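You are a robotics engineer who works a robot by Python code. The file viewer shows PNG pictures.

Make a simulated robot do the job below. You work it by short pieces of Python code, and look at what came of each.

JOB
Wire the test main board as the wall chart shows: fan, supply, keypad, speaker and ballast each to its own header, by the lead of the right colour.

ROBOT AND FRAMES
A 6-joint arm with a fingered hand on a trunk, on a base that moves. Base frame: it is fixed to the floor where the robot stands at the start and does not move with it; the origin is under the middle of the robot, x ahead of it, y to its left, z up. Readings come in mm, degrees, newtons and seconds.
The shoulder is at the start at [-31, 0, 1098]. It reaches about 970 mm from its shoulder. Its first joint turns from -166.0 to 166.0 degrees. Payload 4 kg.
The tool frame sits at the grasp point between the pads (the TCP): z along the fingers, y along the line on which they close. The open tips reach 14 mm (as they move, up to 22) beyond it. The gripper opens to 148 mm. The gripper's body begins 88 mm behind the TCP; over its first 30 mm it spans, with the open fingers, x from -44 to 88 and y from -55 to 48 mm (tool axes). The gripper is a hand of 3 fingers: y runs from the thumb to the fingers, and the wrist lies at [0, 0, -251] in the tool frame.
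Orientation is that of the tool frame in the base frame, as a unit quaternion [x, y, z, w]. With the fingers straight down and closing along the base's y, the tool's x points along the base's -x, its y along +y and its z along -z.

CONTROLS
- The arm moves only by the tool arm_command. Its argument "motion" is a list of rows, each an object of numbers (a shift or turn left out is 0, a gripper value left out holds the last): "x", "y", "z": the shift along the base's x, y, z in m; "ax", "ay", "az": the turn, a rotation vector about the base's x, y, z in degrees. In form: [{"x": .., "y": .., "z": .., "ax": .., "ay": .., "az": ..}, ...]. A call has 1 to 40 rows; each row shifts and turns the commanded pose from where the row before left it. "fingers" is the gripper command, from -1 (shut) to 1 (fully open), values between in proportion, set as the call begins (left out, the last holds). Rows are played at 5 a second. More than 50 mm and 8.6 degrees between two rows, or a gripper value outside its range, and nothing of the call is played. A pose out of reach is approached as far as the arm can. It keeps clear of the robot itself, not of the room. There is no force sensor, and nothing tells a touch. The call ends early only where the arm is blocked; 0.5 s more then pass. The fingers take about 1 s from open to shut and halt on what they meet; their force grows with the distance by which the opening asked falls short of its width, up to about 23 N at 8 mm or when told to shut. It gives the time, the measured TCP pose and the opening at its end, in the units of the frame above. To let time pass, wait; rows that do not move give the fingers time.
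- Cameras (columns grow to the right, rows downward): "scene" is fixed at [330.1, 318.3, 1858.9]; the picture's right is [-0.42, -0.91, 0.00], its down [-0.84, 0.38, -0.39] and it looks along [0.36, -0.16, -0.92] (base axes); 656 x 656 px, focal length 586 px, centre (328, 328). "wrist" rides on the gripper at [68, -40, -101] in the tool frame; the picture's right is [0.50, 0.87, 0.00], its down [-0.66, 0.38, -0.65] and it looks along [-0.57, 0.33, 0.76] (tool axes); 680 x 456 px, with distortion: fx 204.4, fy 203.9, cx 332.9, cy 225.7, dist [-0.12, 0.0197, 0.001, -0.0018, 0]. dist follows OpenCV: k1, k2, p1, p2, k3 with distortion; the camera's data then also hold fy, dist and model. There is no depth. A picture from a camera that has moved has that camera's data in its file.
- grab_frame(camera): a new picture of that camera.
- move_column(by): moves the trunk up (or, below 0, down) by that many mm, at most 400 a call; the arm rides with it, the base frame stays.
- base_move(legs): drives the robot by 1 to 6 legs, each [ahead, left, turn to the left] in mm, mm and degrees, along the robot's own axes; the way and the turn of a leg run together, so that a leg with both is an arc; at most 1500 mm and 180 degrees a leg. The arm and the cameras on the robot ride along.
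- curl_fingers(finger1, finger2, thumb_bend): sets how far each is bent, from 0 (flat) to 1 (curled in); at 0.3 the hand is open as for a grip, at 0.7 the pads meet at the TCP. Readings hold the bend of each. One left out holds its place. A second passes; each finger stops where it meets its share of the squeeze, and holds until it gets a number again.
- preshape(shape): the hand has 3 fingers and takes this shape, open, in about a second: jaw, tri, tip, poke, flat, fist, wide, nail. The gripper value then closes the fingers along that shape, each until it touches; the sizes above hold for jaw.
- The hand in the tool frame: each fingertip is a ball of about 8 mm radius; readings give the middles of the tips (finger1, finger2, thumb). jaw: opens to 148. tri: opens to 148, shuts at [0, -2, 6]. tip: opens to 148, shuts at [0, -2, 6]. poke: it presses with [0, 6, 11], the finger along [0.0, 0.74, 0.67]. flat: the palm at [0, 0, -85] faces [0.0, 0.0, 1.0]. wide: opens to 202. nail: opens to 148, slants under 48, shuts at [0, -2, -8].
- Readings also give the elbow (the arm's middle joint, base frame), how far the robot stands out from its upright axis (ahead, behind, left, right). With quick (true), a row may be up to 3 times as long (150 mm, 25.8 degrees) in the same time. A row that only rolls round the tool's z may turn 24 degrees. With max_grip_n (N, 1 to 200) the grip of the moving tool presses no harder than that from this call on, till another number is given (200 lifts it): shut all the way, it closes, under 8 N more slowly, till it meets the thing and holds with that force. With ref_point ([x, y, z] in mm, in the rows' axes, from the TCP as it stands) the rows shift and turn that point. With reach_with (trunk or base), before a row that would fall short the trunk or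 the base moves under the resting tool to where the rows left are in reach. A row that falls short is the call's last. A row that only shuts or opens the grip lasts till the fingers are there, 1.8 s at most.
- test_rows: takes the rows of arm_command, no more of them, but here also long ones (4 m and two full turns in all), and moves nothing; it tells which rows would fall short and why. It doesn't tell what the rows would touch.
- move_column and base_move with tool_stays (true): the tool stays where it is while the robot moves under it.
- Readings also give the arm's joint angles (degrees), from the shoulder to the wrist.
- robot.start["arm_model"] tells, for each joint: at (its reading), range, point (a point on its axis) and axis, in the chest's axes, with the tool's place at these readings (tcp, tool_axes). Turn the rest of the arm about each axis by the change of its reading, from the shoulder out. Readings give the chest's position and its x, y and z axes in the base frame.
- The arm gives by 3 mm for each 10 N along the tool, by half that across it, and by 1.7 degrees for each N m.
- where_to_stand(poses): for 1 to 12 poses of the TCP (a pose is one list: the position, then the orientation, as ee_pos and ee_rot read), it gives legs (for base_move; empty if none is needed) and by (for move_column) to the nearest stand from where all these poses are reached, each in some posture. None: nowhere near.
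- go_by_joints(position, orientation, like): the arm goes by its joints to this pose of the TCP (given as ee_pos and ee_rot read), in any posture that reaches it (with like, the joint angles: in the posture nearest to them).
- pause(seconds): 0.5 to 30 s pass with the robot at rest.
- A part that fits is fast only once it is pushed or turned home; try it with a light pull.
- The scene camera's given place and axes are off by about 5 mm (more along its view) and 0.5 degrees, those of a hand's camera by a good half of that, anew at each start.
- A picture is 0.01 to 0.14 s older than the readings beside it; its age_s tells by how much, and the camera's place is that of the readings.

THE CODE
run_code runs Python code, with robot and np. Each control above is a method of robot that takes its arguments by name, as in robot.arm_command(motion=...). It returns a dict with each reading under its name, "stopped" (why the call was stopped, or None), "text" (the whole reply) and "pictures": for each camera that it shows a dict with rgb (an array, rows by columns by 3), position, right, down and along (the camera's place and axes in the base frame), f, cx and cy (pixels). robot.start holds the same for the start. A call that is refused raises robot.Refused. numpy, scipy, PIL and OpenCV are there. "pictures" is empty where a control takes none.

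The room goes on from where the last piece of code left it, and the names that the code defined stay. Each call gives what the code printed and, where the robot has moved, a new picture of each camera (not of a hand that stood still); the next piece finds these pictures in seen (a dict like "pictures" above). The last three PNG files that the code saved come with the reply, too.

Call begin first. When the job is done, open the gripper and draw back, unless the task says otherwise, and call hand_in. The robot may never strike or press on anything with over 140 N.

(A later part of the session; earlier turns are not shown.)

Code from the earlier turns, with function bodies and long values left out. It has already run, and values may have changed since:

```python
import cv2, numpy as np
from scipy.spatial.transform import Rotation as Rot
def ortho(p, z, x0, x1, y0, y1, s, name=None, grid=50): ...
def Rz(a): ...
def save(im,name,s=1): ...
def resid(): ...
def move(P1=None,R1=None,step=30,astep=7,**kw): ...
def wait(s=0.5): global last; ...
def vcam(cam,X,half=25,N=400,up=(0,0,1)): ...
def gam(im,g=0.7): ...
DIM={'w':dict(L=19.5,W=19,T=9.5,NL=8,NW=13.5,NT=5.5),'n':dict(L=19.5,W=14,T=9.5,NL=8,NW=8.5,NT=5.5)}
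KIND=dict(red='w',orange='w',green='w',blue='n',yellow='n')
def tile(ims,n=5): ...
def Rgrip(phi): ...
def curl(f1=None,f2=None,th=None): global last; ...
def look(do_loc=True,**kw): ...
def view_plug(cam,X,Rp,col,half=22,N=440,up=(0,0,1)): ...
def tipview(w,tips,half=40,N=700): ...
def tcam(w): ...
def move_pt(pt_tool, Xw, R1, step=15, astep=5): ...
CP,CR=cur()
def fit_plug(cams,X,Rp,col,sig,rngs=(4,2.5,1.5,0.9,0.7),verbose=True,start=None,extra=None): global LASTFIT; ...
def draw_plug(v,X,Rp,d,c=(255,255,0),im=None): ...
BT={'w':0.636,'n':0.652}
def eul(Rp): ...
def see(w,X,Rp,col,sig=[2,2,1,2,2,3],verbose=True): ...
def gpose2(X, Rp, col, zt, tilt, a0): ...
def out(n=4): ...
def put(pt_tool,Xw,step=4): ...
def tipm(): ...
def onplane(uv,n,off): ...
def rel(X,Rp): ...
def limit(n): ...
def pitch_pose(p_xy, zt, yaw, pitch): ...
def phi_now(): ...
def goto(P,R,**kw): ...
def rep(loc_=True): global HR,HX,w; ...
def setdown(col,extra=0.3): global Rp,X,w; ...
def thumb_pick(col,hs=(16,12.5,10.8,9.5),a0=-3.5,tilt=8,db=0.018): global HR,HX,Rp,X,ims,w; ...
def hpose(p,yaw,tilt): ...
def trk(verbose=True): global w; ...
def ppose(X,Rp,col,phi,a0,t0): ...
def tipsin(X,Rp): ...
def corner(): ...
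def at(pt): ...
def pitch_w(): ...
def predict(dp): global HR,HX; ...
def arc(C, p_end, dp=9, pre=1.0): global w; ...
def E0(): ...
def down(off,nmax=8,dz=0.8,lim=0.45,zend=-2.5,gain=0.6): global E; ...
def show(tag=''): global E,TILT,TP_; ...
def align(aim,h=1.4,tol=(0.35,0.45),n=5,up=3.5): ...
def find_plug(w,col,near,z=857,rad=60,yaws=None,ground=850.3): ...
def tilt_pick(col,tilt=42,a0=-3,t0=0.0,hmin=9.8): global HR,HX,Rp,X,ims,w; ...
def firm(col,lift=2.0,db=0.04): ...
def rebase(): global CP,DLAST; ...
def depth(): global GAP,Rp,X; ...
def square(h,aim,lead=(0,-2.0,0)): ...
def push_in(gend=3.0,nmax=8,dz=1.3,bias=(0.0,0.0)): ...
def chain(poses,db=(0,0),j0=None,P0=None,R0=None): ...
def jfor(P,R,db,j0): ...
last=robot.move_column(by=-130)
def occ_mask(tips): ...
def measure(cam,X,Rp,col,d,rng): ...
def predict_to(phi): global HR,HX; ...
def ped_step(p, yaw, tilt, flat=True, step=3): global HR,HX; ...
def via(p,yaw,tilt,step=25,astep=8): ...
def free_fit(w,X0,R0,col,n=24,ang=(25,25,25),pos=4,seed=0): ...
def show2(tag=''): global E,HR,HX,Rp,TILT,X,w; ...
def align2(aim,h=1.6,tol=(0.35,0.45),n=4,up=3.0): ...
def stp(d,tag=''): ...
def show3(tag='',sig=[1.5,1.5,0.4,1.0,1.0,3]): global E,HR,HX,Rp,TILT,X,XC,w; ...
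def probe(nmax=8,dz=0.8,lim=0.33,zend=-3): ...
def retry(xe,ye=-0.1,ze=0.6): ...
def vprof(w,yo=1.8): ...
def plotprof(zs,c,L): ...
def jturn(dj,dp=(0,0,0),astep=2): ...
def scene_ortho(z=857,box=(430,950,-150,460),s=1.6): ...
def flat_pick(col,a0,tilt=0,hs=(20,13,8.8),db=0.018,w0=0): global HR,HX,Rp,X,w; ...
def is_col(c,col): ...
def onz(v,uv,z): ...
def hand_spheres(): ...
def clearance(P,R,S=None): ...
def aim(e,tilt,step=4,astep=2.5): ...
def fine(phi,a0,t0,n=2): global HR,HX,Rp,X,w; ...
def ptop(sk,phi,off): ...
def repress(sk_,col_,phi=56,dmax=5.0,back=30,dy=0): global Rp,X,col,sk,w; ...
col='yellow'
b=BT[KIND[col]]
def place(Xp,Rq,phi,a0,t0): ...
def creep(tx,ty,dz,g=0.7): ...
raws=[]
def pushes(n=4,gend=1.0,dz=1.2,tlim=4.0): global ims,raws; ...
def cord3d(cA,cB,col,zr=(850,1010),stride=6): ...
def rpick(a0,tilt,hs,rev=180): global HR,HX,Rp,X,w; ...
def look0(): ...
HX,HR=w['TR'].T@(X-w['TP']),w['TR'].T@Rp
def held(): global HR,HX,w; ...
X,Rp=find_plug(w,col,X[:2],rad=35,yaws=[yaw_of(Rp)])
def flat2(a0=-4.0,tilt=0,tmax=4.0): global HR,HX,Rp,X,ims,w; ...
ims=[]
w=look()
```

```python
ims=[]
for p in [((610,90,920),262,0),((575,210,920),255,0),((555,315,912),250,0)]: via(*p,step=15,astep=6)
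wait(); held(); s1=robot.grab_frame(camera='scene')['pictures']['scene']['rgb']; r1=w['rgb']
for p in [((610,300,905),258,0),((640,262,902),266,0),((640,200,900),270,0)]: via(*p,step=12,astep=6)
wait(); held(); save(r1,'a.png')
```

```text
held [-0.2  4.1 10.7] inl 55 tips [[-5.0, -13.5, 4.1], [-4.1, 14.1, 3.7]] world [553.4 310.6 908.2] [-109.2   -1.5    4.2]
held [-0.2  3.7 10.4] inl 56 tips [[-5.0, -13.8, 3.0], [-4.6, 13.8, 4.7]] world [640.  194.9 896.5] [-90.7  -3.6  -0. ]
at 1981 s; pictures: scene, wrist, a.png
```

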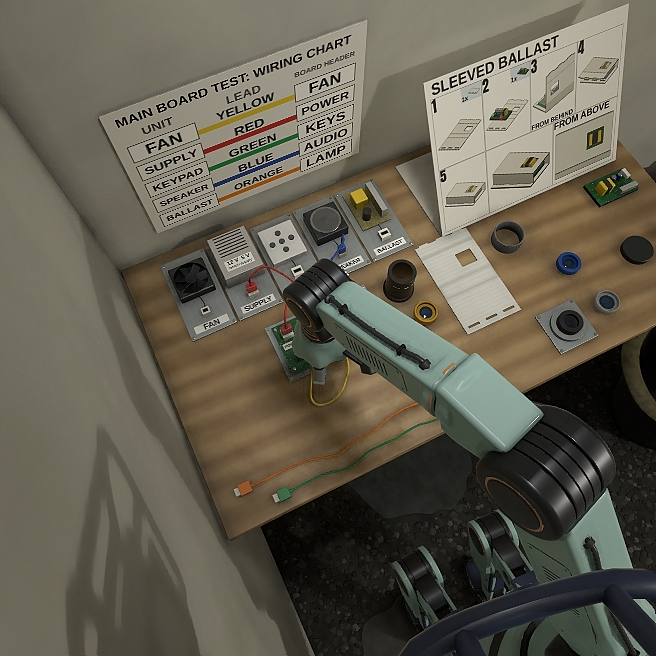

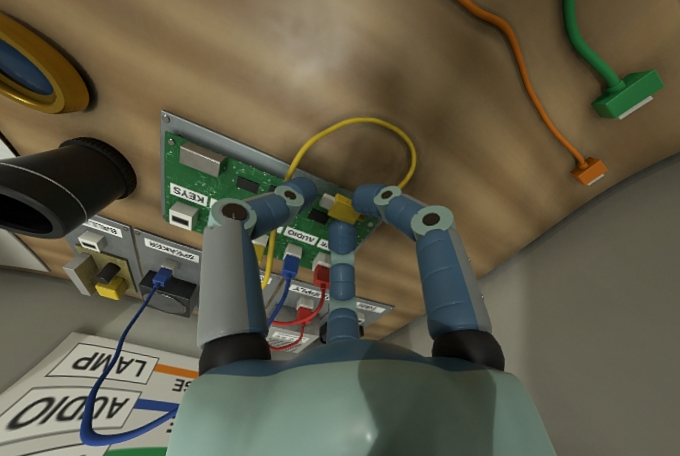

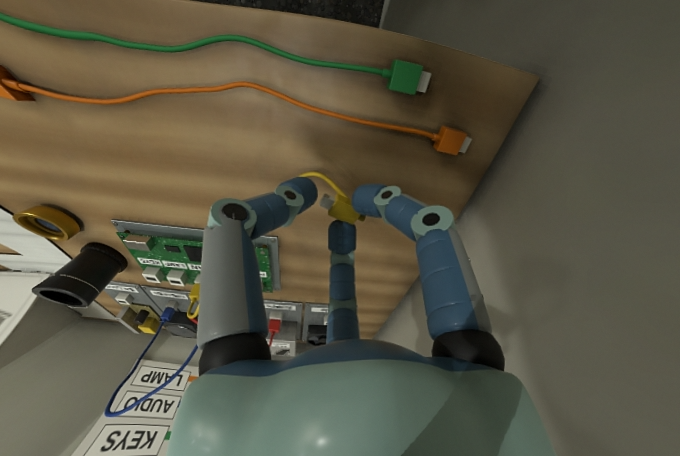

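```python
ims=[]
for p in [((650,195,935),270,0),((665,140,940),270,0),((675,90,930),272,0)]: via(*p,step=12,astep=6)
wait(); held(); w=look()
```

```text
held [ 0.   3.1 10.4] inl 41 tips [[-5.1, -13.8, 3.1], [-5.2, 13.7, 5.3]] world [675.   84.3 926.5] [-89.8  -7.2  -1.1]
loc [-2.97 -0.48 -0.34  0.07  0.24 -0.28] inl 4 / 4 med 0.15
at 1986 s; pictures: scene, wrist
```

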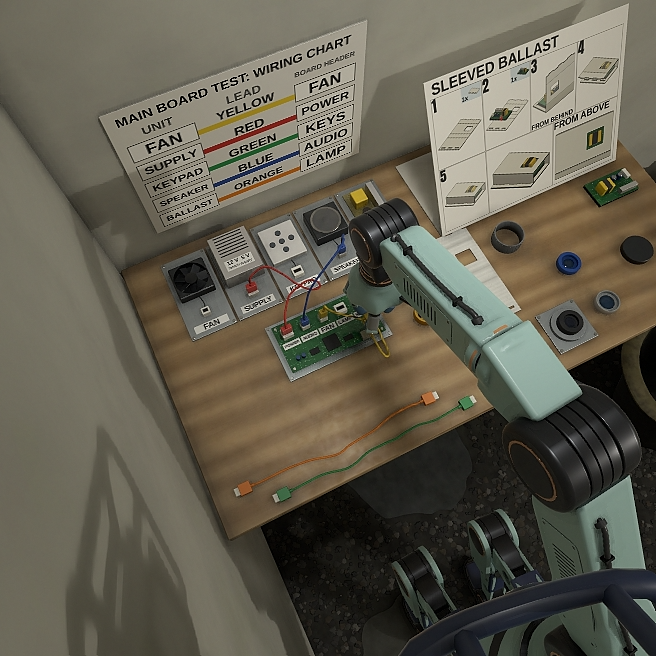

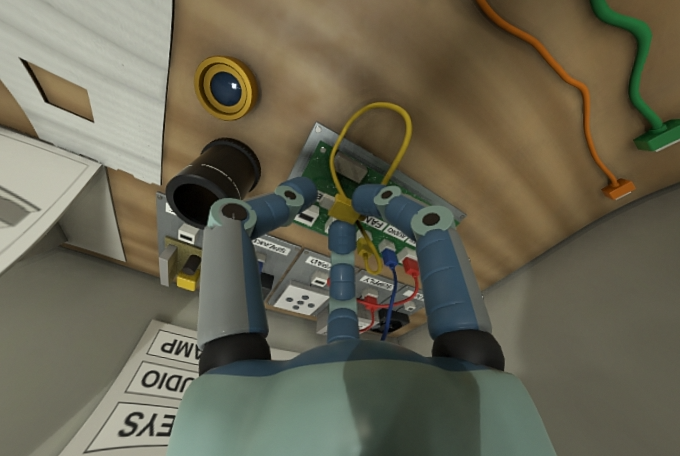

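```python
ims=[]
for p in [((672,115,915),272,0),((668,112,895),272,0),((668,90,890),272,0)]: via(*p,step=8,astep=6)
wait(); held(); w=look(); save(ortho(w['cam'],875,590,740,20,170,5),'a.png')
```

```text
off by [-4.5 -2.  -1.   0.1  0.3 -0.1]
held [0.3 3.4 9.8] inl 53 tips [[-5.8, -13.2, 2.1], [-5.4, 12.7, 4.1]] world [668.5  84.4 887. ] [-87.1  -1.8  -0.7]
loc [-2.64 -2.26 -0.93  0.13  0.3  -0.26] inl 13 / 15 med 0.17
at 1990 s; pictures: scene, wrist, a.png
```

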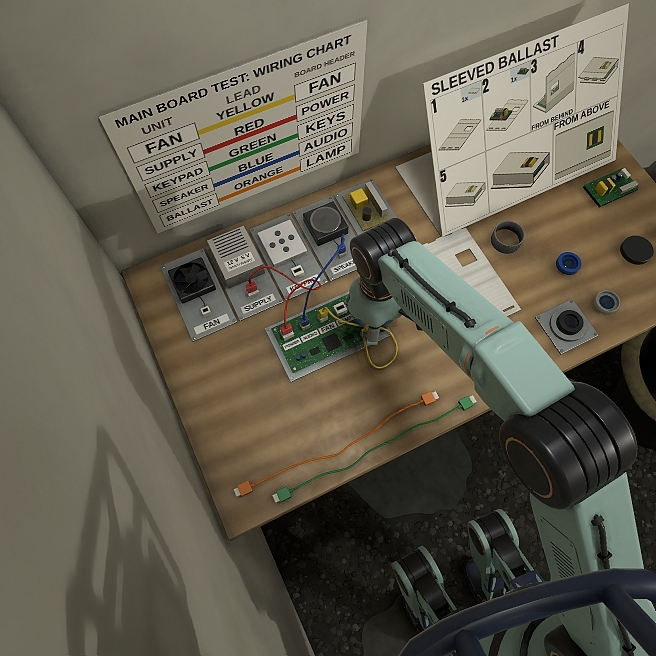

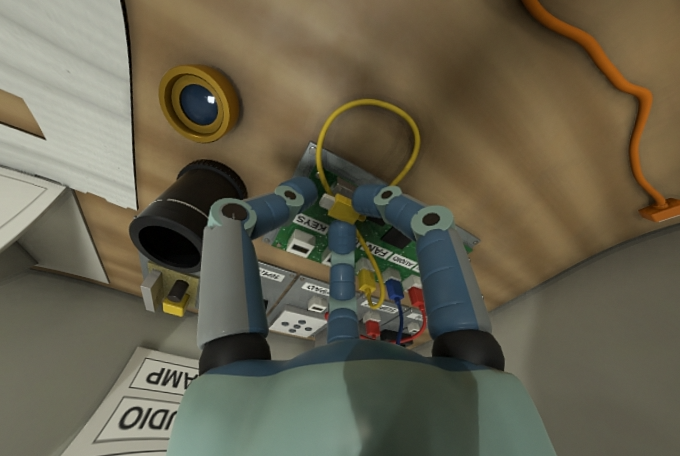

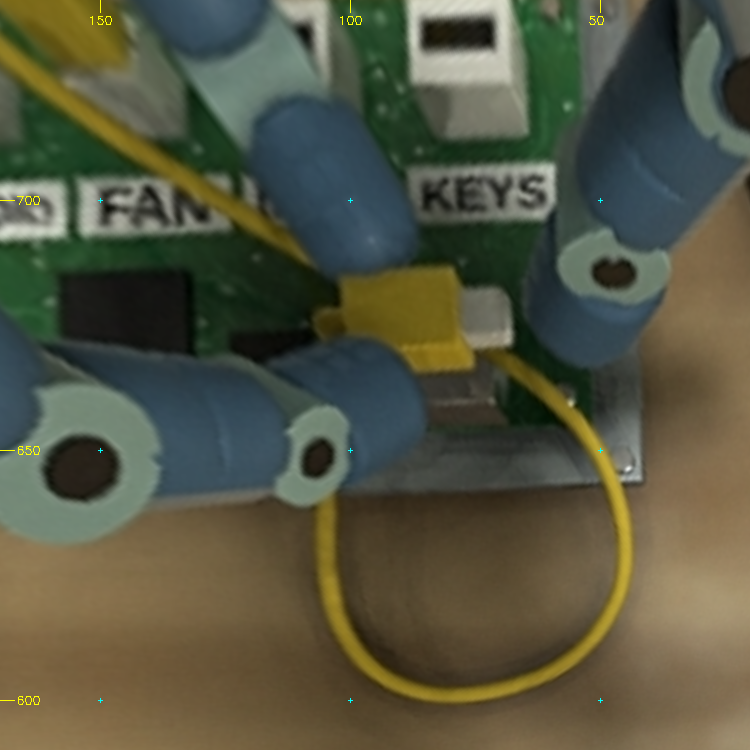

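```python
ims=[]
def hold(tag='',dphi=0):
    global w,HX,HR
    w=look(verbose=False); m=np.array([np.mean([t[0] for t in last['fingertips'][:2]]),TY,5.9]); ex=lambda X,R:[((m-X)@R[:,1])/0.6]
    best=None
    for dp in (dphi,dphi*0.5,0) if dphi else (0,):
      for dt in (0,3):
        Q=Rot.from_rotvec(HR[:,1]*dp,degrees=True).as_matrix(); X0=m+Q@(HX+HR[:,2]*dt-m)
        X2,R2=fit_plug(tcam(w),X0,Q@HR,col,[2,1.5,2,4,8,4],(2.5,1.5,0.8,0.7),verbose=False,extra=ex)
        if best is None or LASTFIT['inl']>best[0]: best=(LASTFIT['inl'],X2,R2)
    _,HX,HR=best
    print(tag,'phi %.1f'%phi_now(),'pinch',((m-HX)@HR).round(1),'inl',best[0],'X',at(HX).round(1),eul(w['TR']@HR),'d',w['d'][:3].round(1),w['nf'],last['bend'])
    v=vcam(tcam(w),[0,5,5],30,400,(0,0,-1)); v['rgb']=gam(v['rgb'],0.8); raws.append(v['rgb'].copy()); ims.append(draw_plug(v,HX,HR,DIM[KIND[col]]))
TY=8.2; raws=[]
move(CP+[-0.7,3,-4],step=2); wait(); hold('near')
move(CP+[0,0,-2.5],step=1.3); wait(); hold('touch')
move(CP+[0,0,-1.5],step=1); wait(); hold('load')
out(3)
```

```text
near phi 0.6 pinch [-4.6 -0.2  3.7] inl 54 X [668.9  85.5 882.1] [-86.1   0.8  -1.2] d [-1.8 -2.5 -1.4] 14 [0.65, 0.65, 0.6]
touch phi -0.8 pinch [-4.5  0.2  3.7] inl 56 X [668.6  86.  880.1] [-85.3  -0.6  -2.5] d [-2.5 -2.  -1. ] 15 [0.65, 0.65, 0.6]
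load phi -1.7 pinch [-4.6  0.3  2.6] inl 60 X [668.4  86.  880.3] [-85.6  -1.5  -2.7] d [-2.6 -2.  -0.5] 14 [0.65, 0.65, 0.6]
at 1994 s; pictures: scene, wrist, a.png
```

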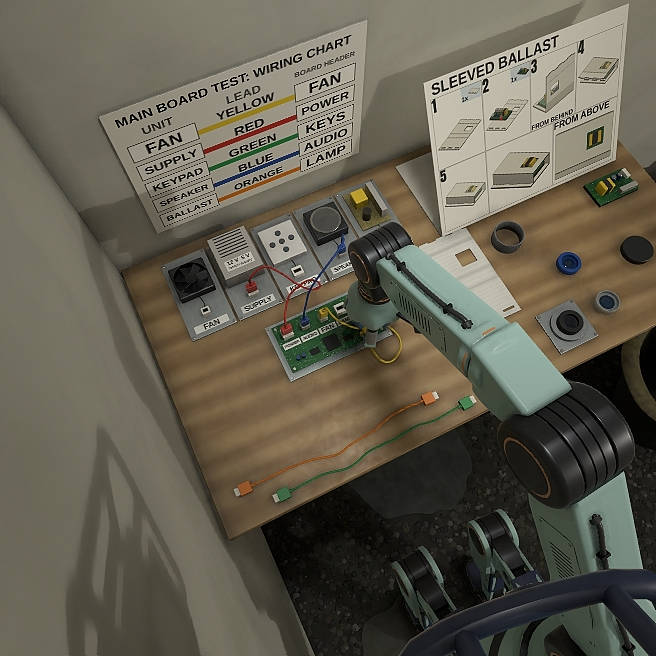

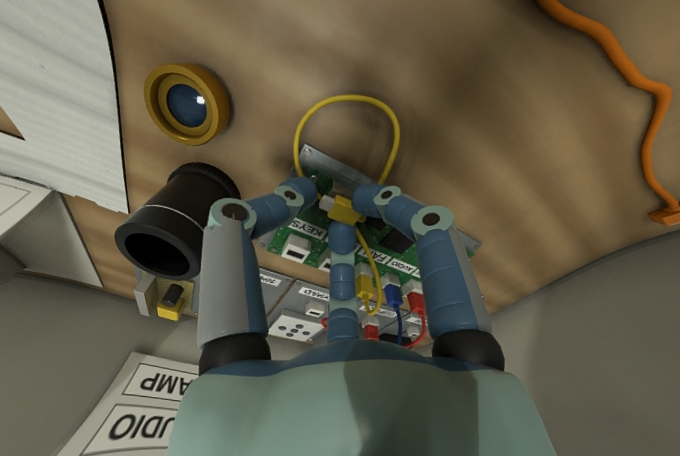

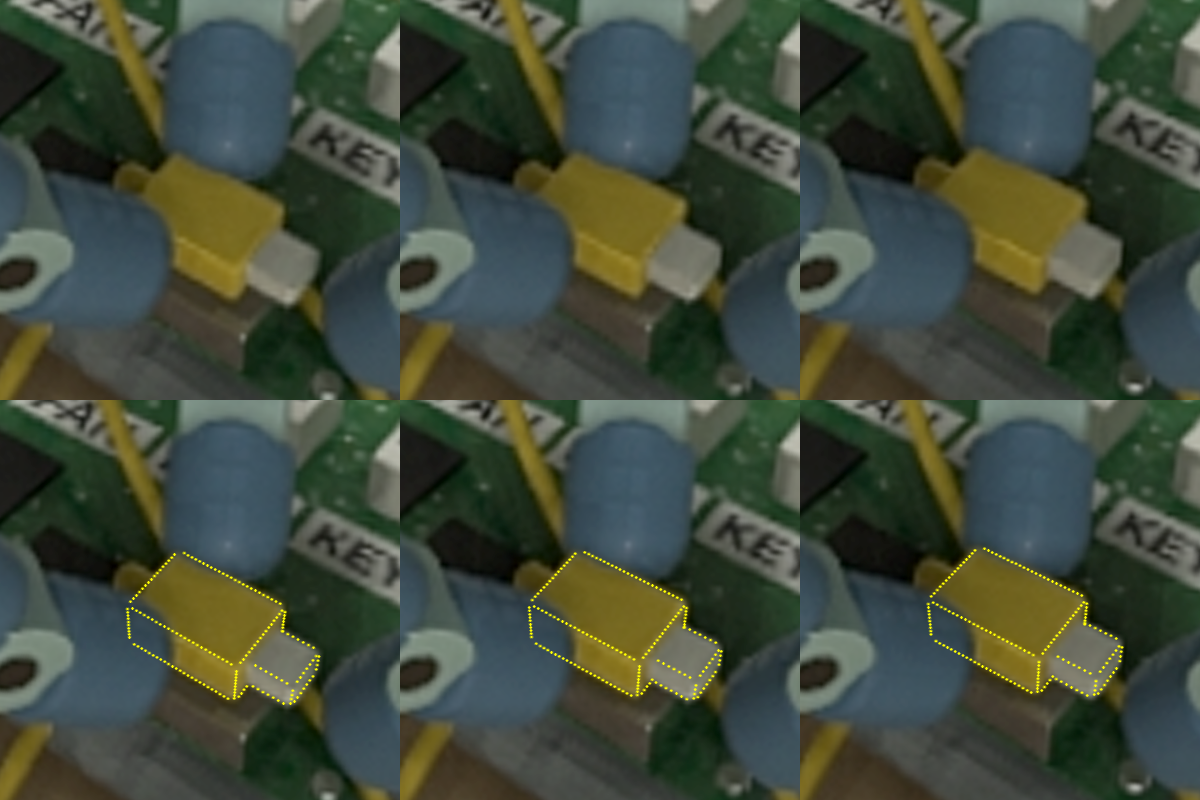

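```python
ims=[];raws=[]
def tiltstep(dt,dz=0,dy=0):
    pt=np.array([0,TY,5.9]); ax=CR[:,0]*[1,1,0]; ax/=np.linalg.norm(ax)
    R1=Rot.from_rotvec(ax*dt,degrees=True).as_matrix()@CR
    move_pt(pt,CP+CR@pt+[0,dy,dz],R1,step=2,astep=3); wait()
def htilt(): return np.degrees(np.arcsin(-CR[2,1]))
print(htilt(),(Rot.from_rotvec(CR[:,0]*10,degrees=True).as_matrix()@CR)[:,2].round(2))
for i in range(2):
    tiltstep(12,-0.2); hold('tilt %.0f'%htilt(),10)
out(2)
```

```text
-2.942109795067204e-14 [ 0.01 -0.17 -0.98]
tilt 12 phi 6.3 pinch [-5.3  0.2  3.6] inl 64 X [669.1  84.2 879.2] [-83.9  -5.5  -3.3] d [-2.2 -2.8 -0.9] 17 [0.66, 0.66, 0.6]
tilt 24 phi 17.4 pinch [-6.4  0.1  2.8] inl 67 X [669.5  84.7 880.4] [-79.   -6.6  -4.8] d [-1.9 -1.3 -0.4] 20 [0.66, 0.67, 0.6]
at 1998 s; pictures: scene, wrist, a.png
```

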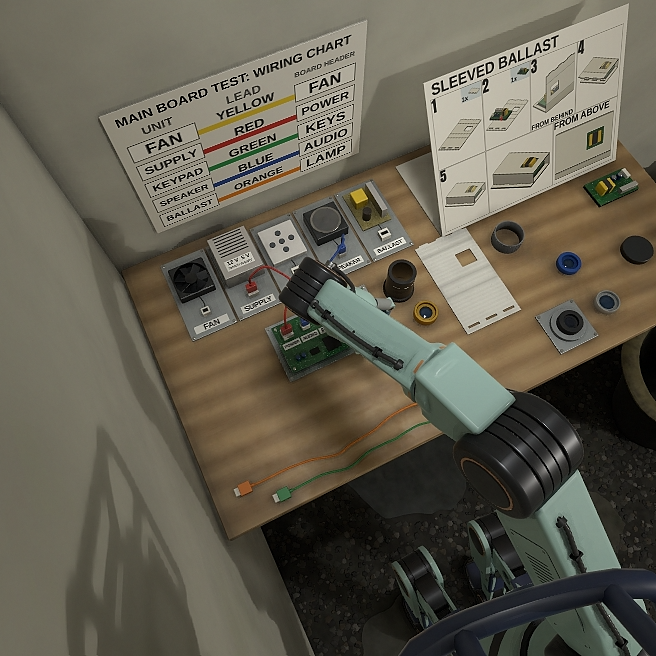

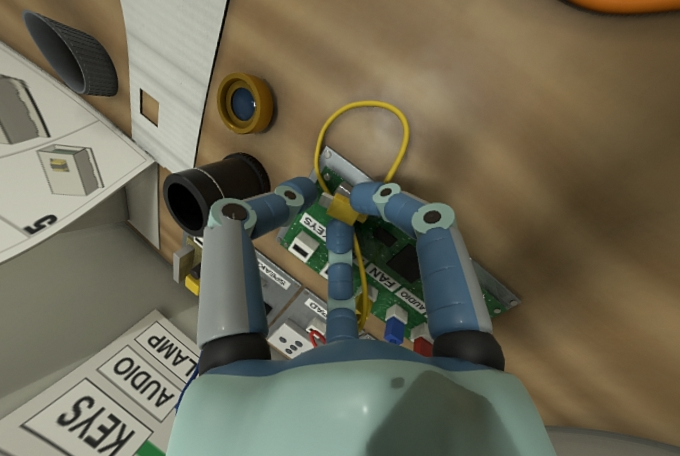

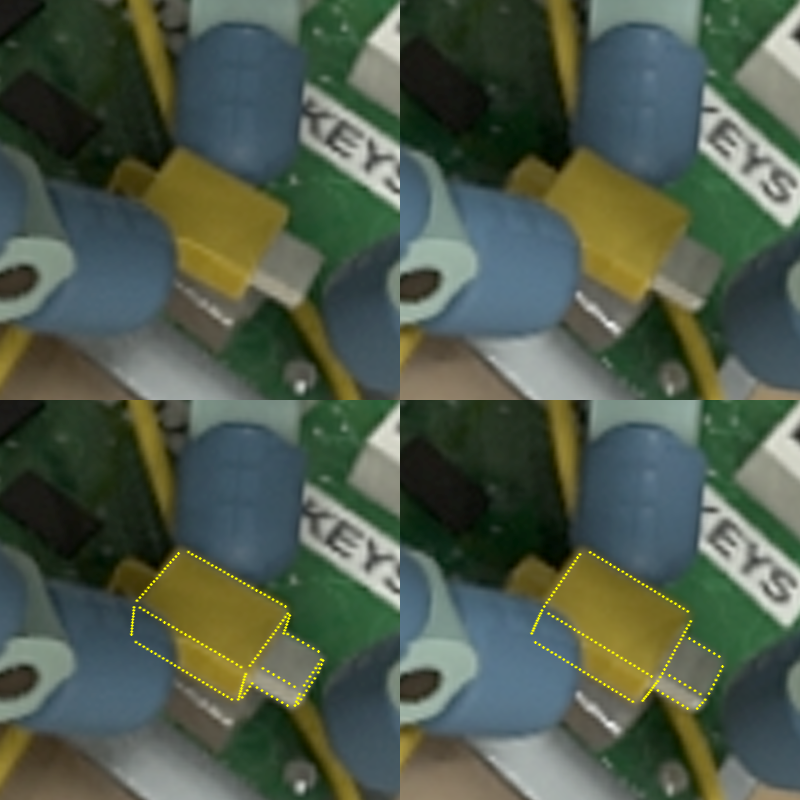

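```python
ims=[];raws=[]
def tiltstep(dt,dz=0,fw=0,dyaw=0,side=0):
    pt=np.array([0,TY,5.9]); ax=CR[:,0]*[1,1,0]; ax/=np.linalg.norm(ax); ahead=np.cross([0,0,1],ax)
    R1=Rz(dyaw)@Rot.from_rotvec(ax*dt,degrees=True).as_matrix()@CR
    move_pt(pt,CP+CR@pt+ahead*fw+ax*side+[0,0,dz],R1,step=2,astep=3); wait()
print(np.cross([0,0,1],CR[:,0]).round(2))
tiltstep(10,-0.7,1.8,4); hold('tilt %.0f'%htilt(),9); print(last['fingertips'][:2],HR[:,1].round(2))
out(1)
```

```text
[ 0.03 -1.    0.  ]
tilt 34 phi 17.3 pinch [-6.5  0.3  2.4] inl 60 X [668.8  82.9 881.7] [-75.8 -16.4  -4.2] d [-2.9 -1.1  0. ] 17 [0.66, 0.67, 0.6]
[[14.1, 7.0, 6.2], [-13.1, 6.6, 4.7]] [-0.99  0.15 -0.01]
at 2000 s; pictures: scene, wrist, a.png
```

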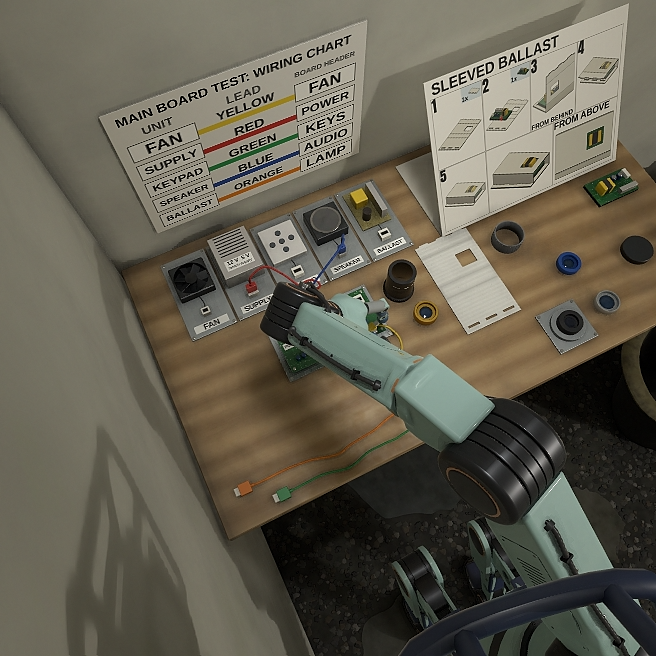

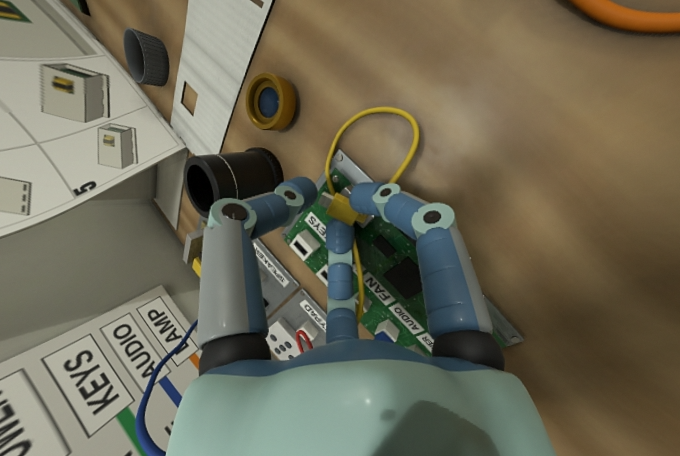

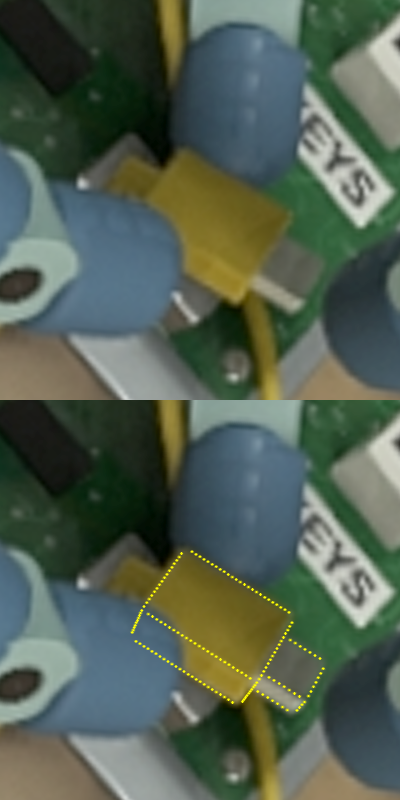

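```python
ims=[];raws=[]
tiltstep(6,-0.8,0.8); hold('tilt %.0f'%htilt(),4)
tiltstep(8,-0.3,0.8); hold('tilt %.0f'%htilt(),7); print(last['fingertips'][:2],HR[:,1].round(2))
out(2)
```

```text
tilt 40 phi 18.1 pinch [-6.1  0.3  1.4] inl 57 X [668.4  83.2 882.3] [-77.2 -21.5  -3.3] d [-3.1 -0.6  0. ] 15 [0.66, 0.67, 0.6]
tilt 48 phi 21.4 pinch [-6.1 -0.   1.7] inl 54 X [668.9  82.2 882.3] [-80.4 -26.2  -2.4] d [-2.6 -0.9  0.1] 11 [0.66, 0.67, 0.6]
[[13.9, 6.0, 6.5], [-12.7, 5.6, 4.3]] [-1.    0.06 -0.01]
at 2003 s; pictures: scene, wrist, a.png
```

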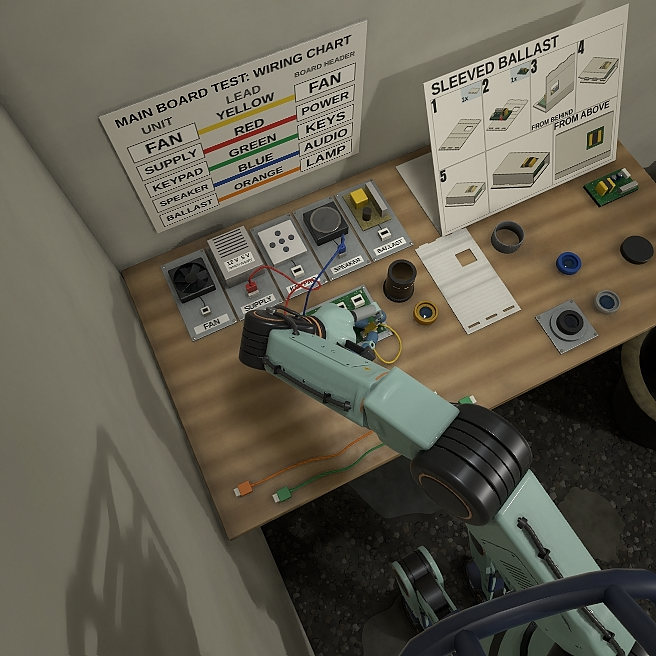

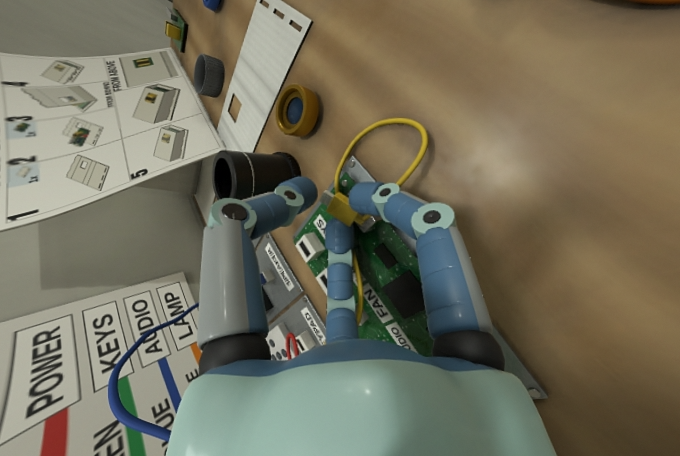

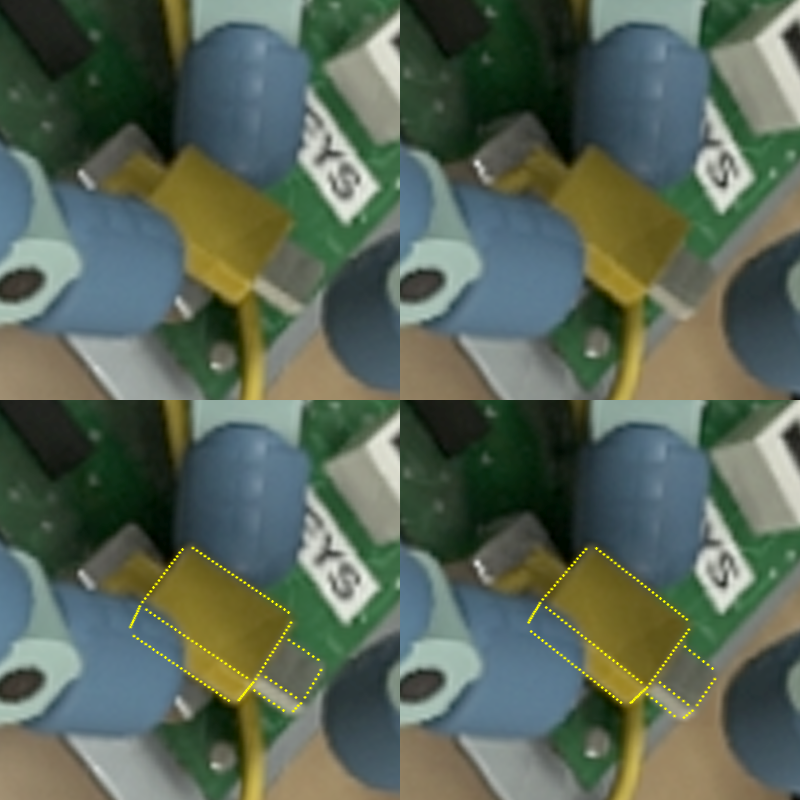

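```python
ims=[];raws=[]; TY=7.5
tiltstep(0,-0.5,2.2); hold('roll',10)
tiltstep(0,-0.7,2.2); hold('roll',10); print(last['fingertips'][:2],HR[:,1].round(2))
out(2)
```

```text
roll phi 30.7 pinch [-4.  -0.   1.7] inl 54 X [670.1  80.9 880. ] [-81.6 -16.9  -3.3] d [-2.6 -1.5 -0.7] 13 [0.66, 0.64, 0.6]
roll phi 47.7 pinch [-3.5 -0.2  1. ] inl 63 X [669.9  79.  878.8] [-82.   -0.1  -3.7] d [-2.3 -2.  -0.5] 13 [0.66, 0.67, 0.6]
[[14.5, 8.4, 5.1], [-14.4, 4.0, 4.3]] [-1.    0.07  0.01]
at 2007 s; pictures: scene, wrist, a.png
```

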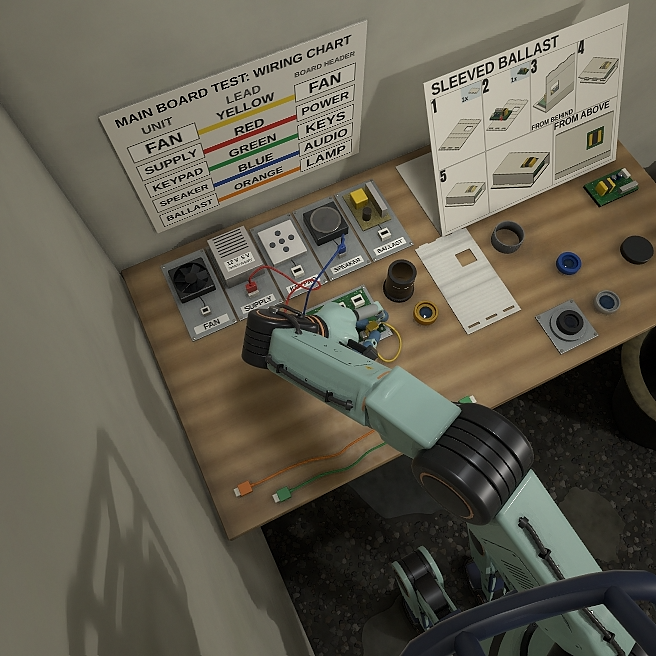

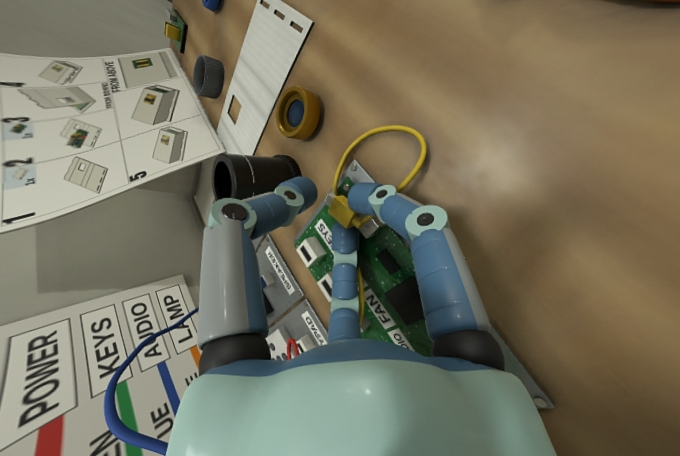

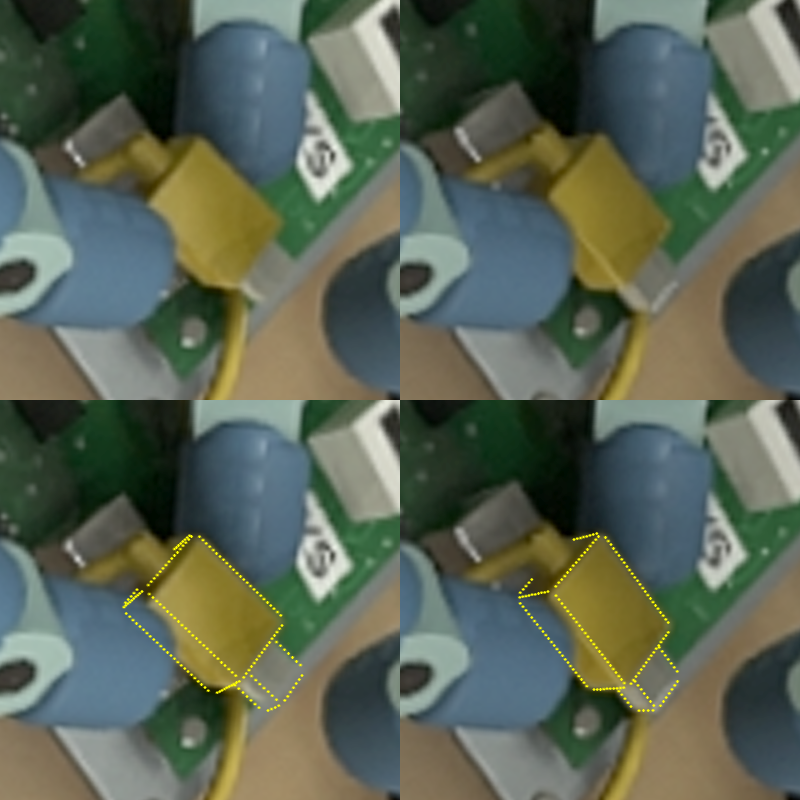

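```python
ims=[];raws=[]
tiltstep(12,-0.1,1.0); hold('tilt %.0f'%htilt(),8); print(last['fingertips'][:2],HR[:,1].round(2))
if phi_now()<56: tiltstep(0,-0.3,1.3); hold('roll',5); print(last['fingertips'][:2],HR[:,1].round(2))
out(2)
```

```text
tilt 60 phi 49.2 pinch [-3.3 -0.7 -7.4] inl 10 X [670.   80.3 887.3] [-80.6 -10.5  -7.8] d [-1.8 -1.3 -0.7] 9 [0.64, 0.65, 0.6]
[[16.3, 6.8, 7.9], [-12.4, 11.0, 6.8]] [-0.99  0.13  0.03]
roll phi 60.8 pinch [ -1.8   0.  -10.9] inl 11 X [670.8  79.2 892.7] [-84.8   1.   -7.3] d [-2. -1.  2.] 9 [0.66, 0.66, 0.6]
[[14.0, 7.8, 5.7], [-12.5, 7.9, 5.2]] [-0.99  0.11  0.07]
at 2012 s; pictures: scene, wrist, a.png
```

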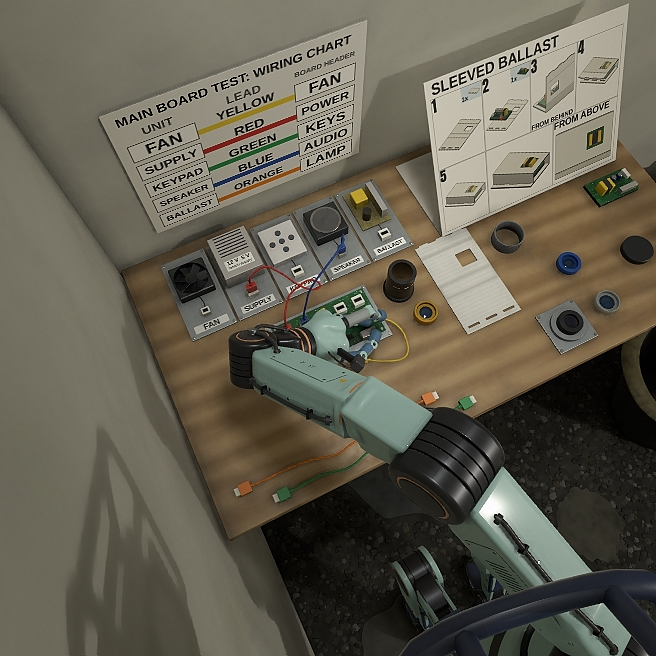

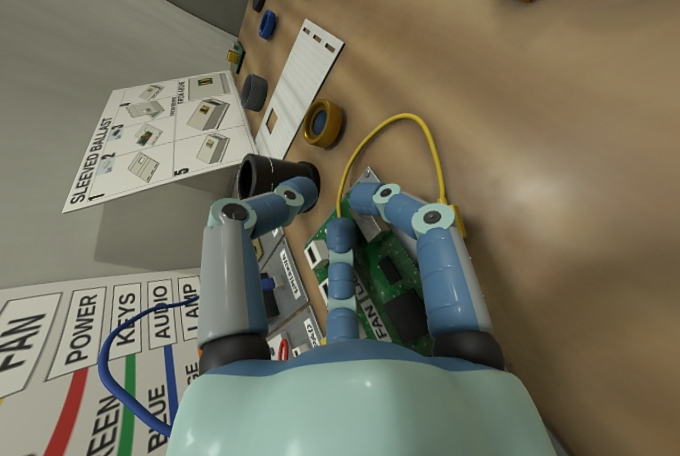

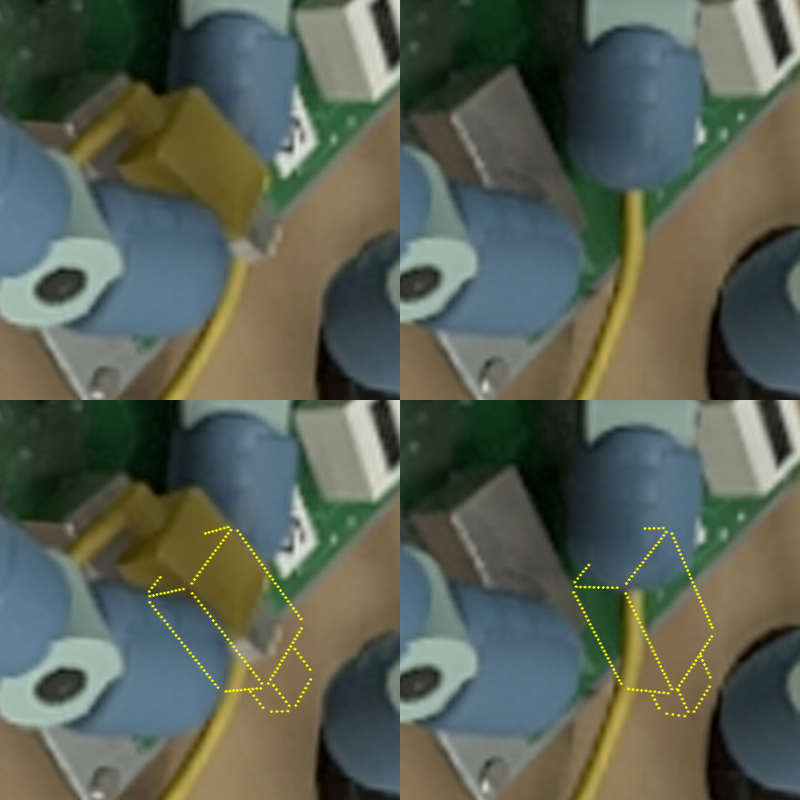

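```python
curl(b-0.022,b-0.022,0.6); move(CP+[0,0,25],step=8); via((640,95,935),272,30); via((610,110,935),250,0); wait(); w=look()
X,Rp=find_plug(w,col,(630,125),rad=45,ground=None); save(view_plug(w['cam'],X,Rp,col,40,440),'b.png')
```

```text
no features
multi [628.2 117.6 860.1] [66.3  6.1 -5.4] (76, 80) lowest 853.6
at 2017 s; pictures: scene, wrist, b.png
```

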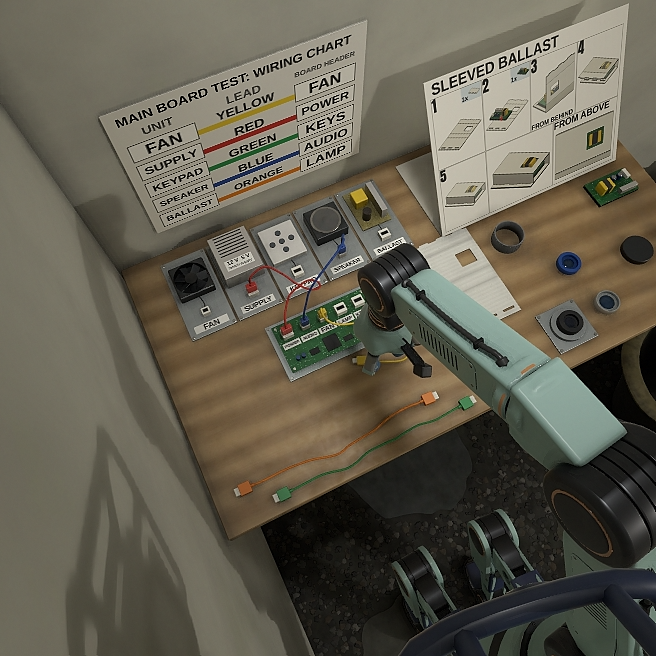

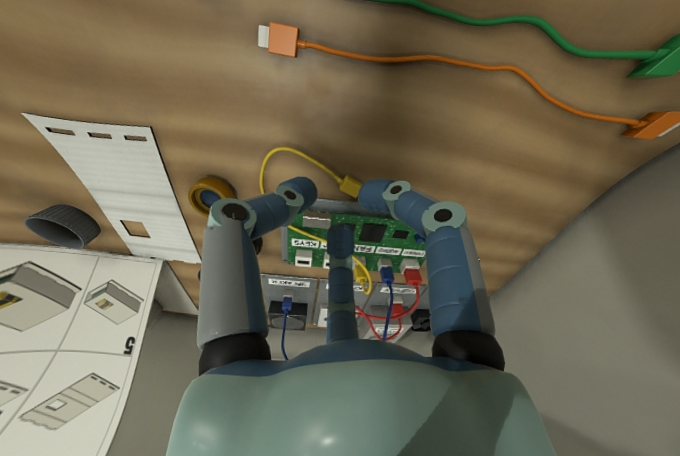

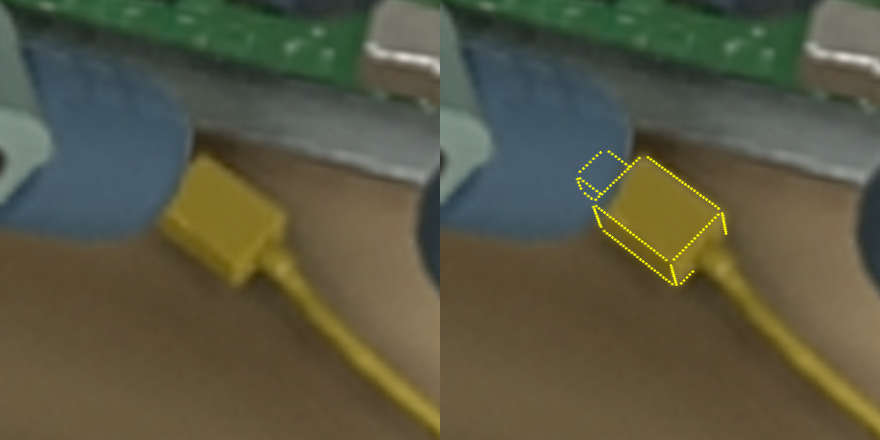

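```python
DLAST=np.array([-2.4,-1.0,-0.8,0.1,0.1,-0.2]); curl(0.62,0.62,0.6)
via((600,115,935),180,0); via((600,115,930),110,5); via((615,112,900),55,20); wait(); w=look()
X,Rp=find_plug(w,col,(630,119),rad=35,yaws=[56,66,76]); print(last['joint angles'])
o=ortho(w['cam'],853,590,700,50,180,6); save(o,'a.png'); save(view_plug(w['cam'],X,Rp,col,40,440),'b.png')
```

```text
off by [-2.2 -4.9  0.5  0.5 -0.  -0.2]
loc [-0.73 -0.39 -0.56 -0.21 -0.12 -0.32] inl 57 / 63 med 0.13
multi [628.  117.1 855.2] [69.4  0.   1.6] (72, 84) lowest 850.2
[-2.6, 10.1, 0.0, 101.0, 20.9, 45.9, 115.3]
at 2025 s; pictures: scene, wrist, a.png, b.png
```

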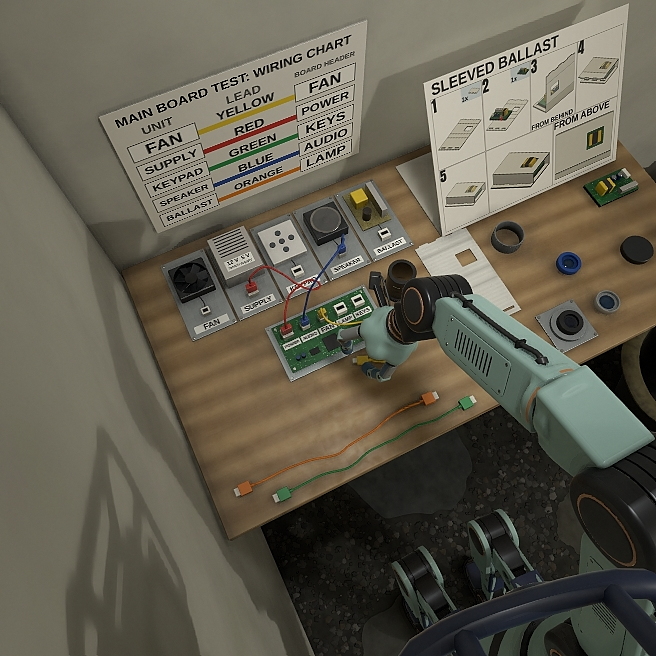

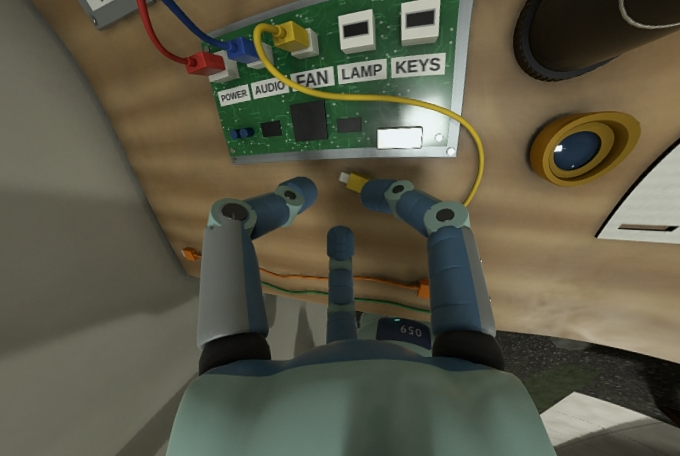

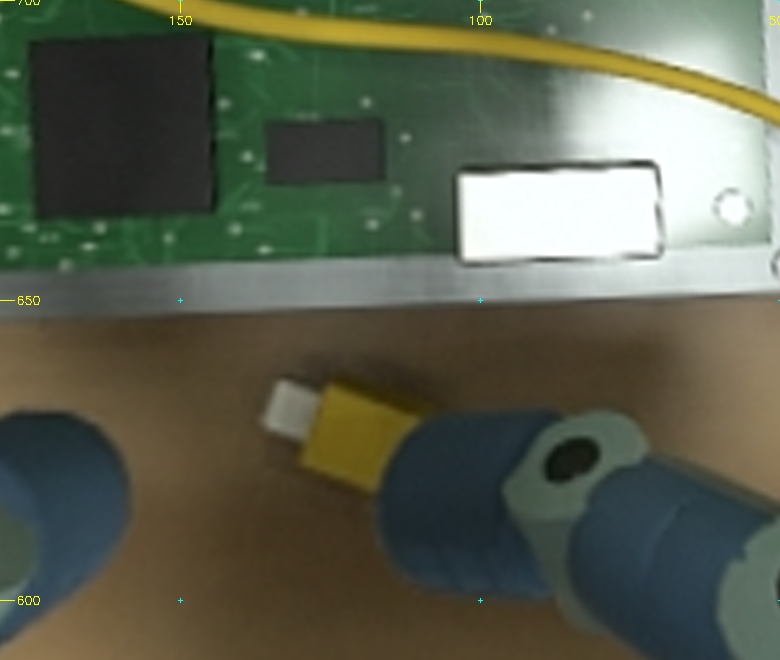

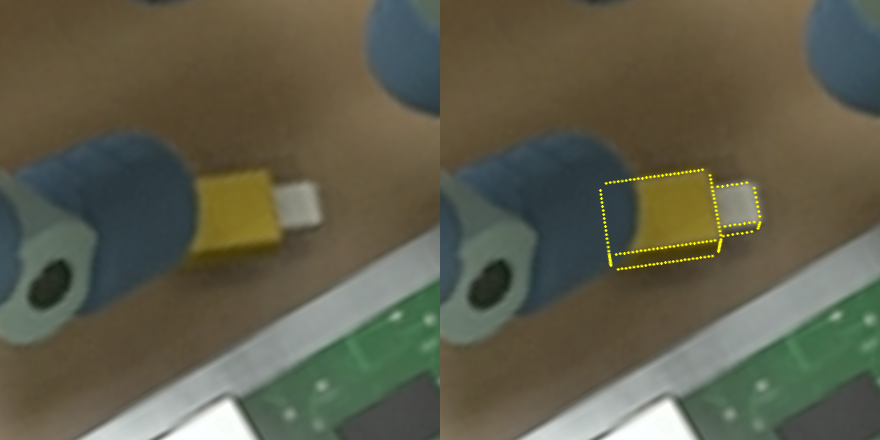

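```python
ims=[]; curl(b-0.012,b-0.012,0.6); wait()
Yh=Rz(63)@Rgrip(8).T; PM=np.array([0,9.6,5.9])
for h in (24,15):
    p=X+Rp@[-4.7,0,0]; p[2]=850.4+h; goto(p-Yh@PM,Yh,step=6,astep=4); wait(); w=look(verbose=False); X,Rp=see(w,X,Rp,col); print('  ',((at(PM)-X)@Rp).round(1),w['d'].round(1),w['nf']); ims.append(tipview(w,[],35,400))
p=X+Rp@[-4.7,0,0]; p[2]=850.4+10.5; put(PM,p,step=2); w=look(verbose=False); X,Rp=see(w,X,Rp,col); print('  ',((at(PM)-X)@Rp).round(1),at(PM).round(1),w['d'].round(1),w['nf'],last['fingertips'][:2]); ims.append(tipview(w,[],35,400))
save(tile(ims,3),'a.png')
```

```text
see [628.7 117.4 855.9] [69.4 -0.3  1.3] 59 67
   [-6.3  1.4 18.2] [-1.5 -1.3 -0.9 -0.4 -0.4 -0.4] 41
  see [629.1 117.5 856.3] [69.5 -0.6  1.2] 57 57
   [-4.4  0.4  8.5] [-1.2 -0.9 -1.6 -0.4 -0.3 -0.4] 39
  see [629.2 117.5 856.6] [69.3 -0.9  0.8] 51 57
   [-4.4  0.4  4.7] [627.4 113.4 861.2] [-1.3 -0.6 -1.3 -0.5 -0.4 -0.4] 39 [[15.8, 10.6, 6.4], [-17.8, 10.8, 6.2]]
at 2031 s; pictures: scene, wrist, a.png
```

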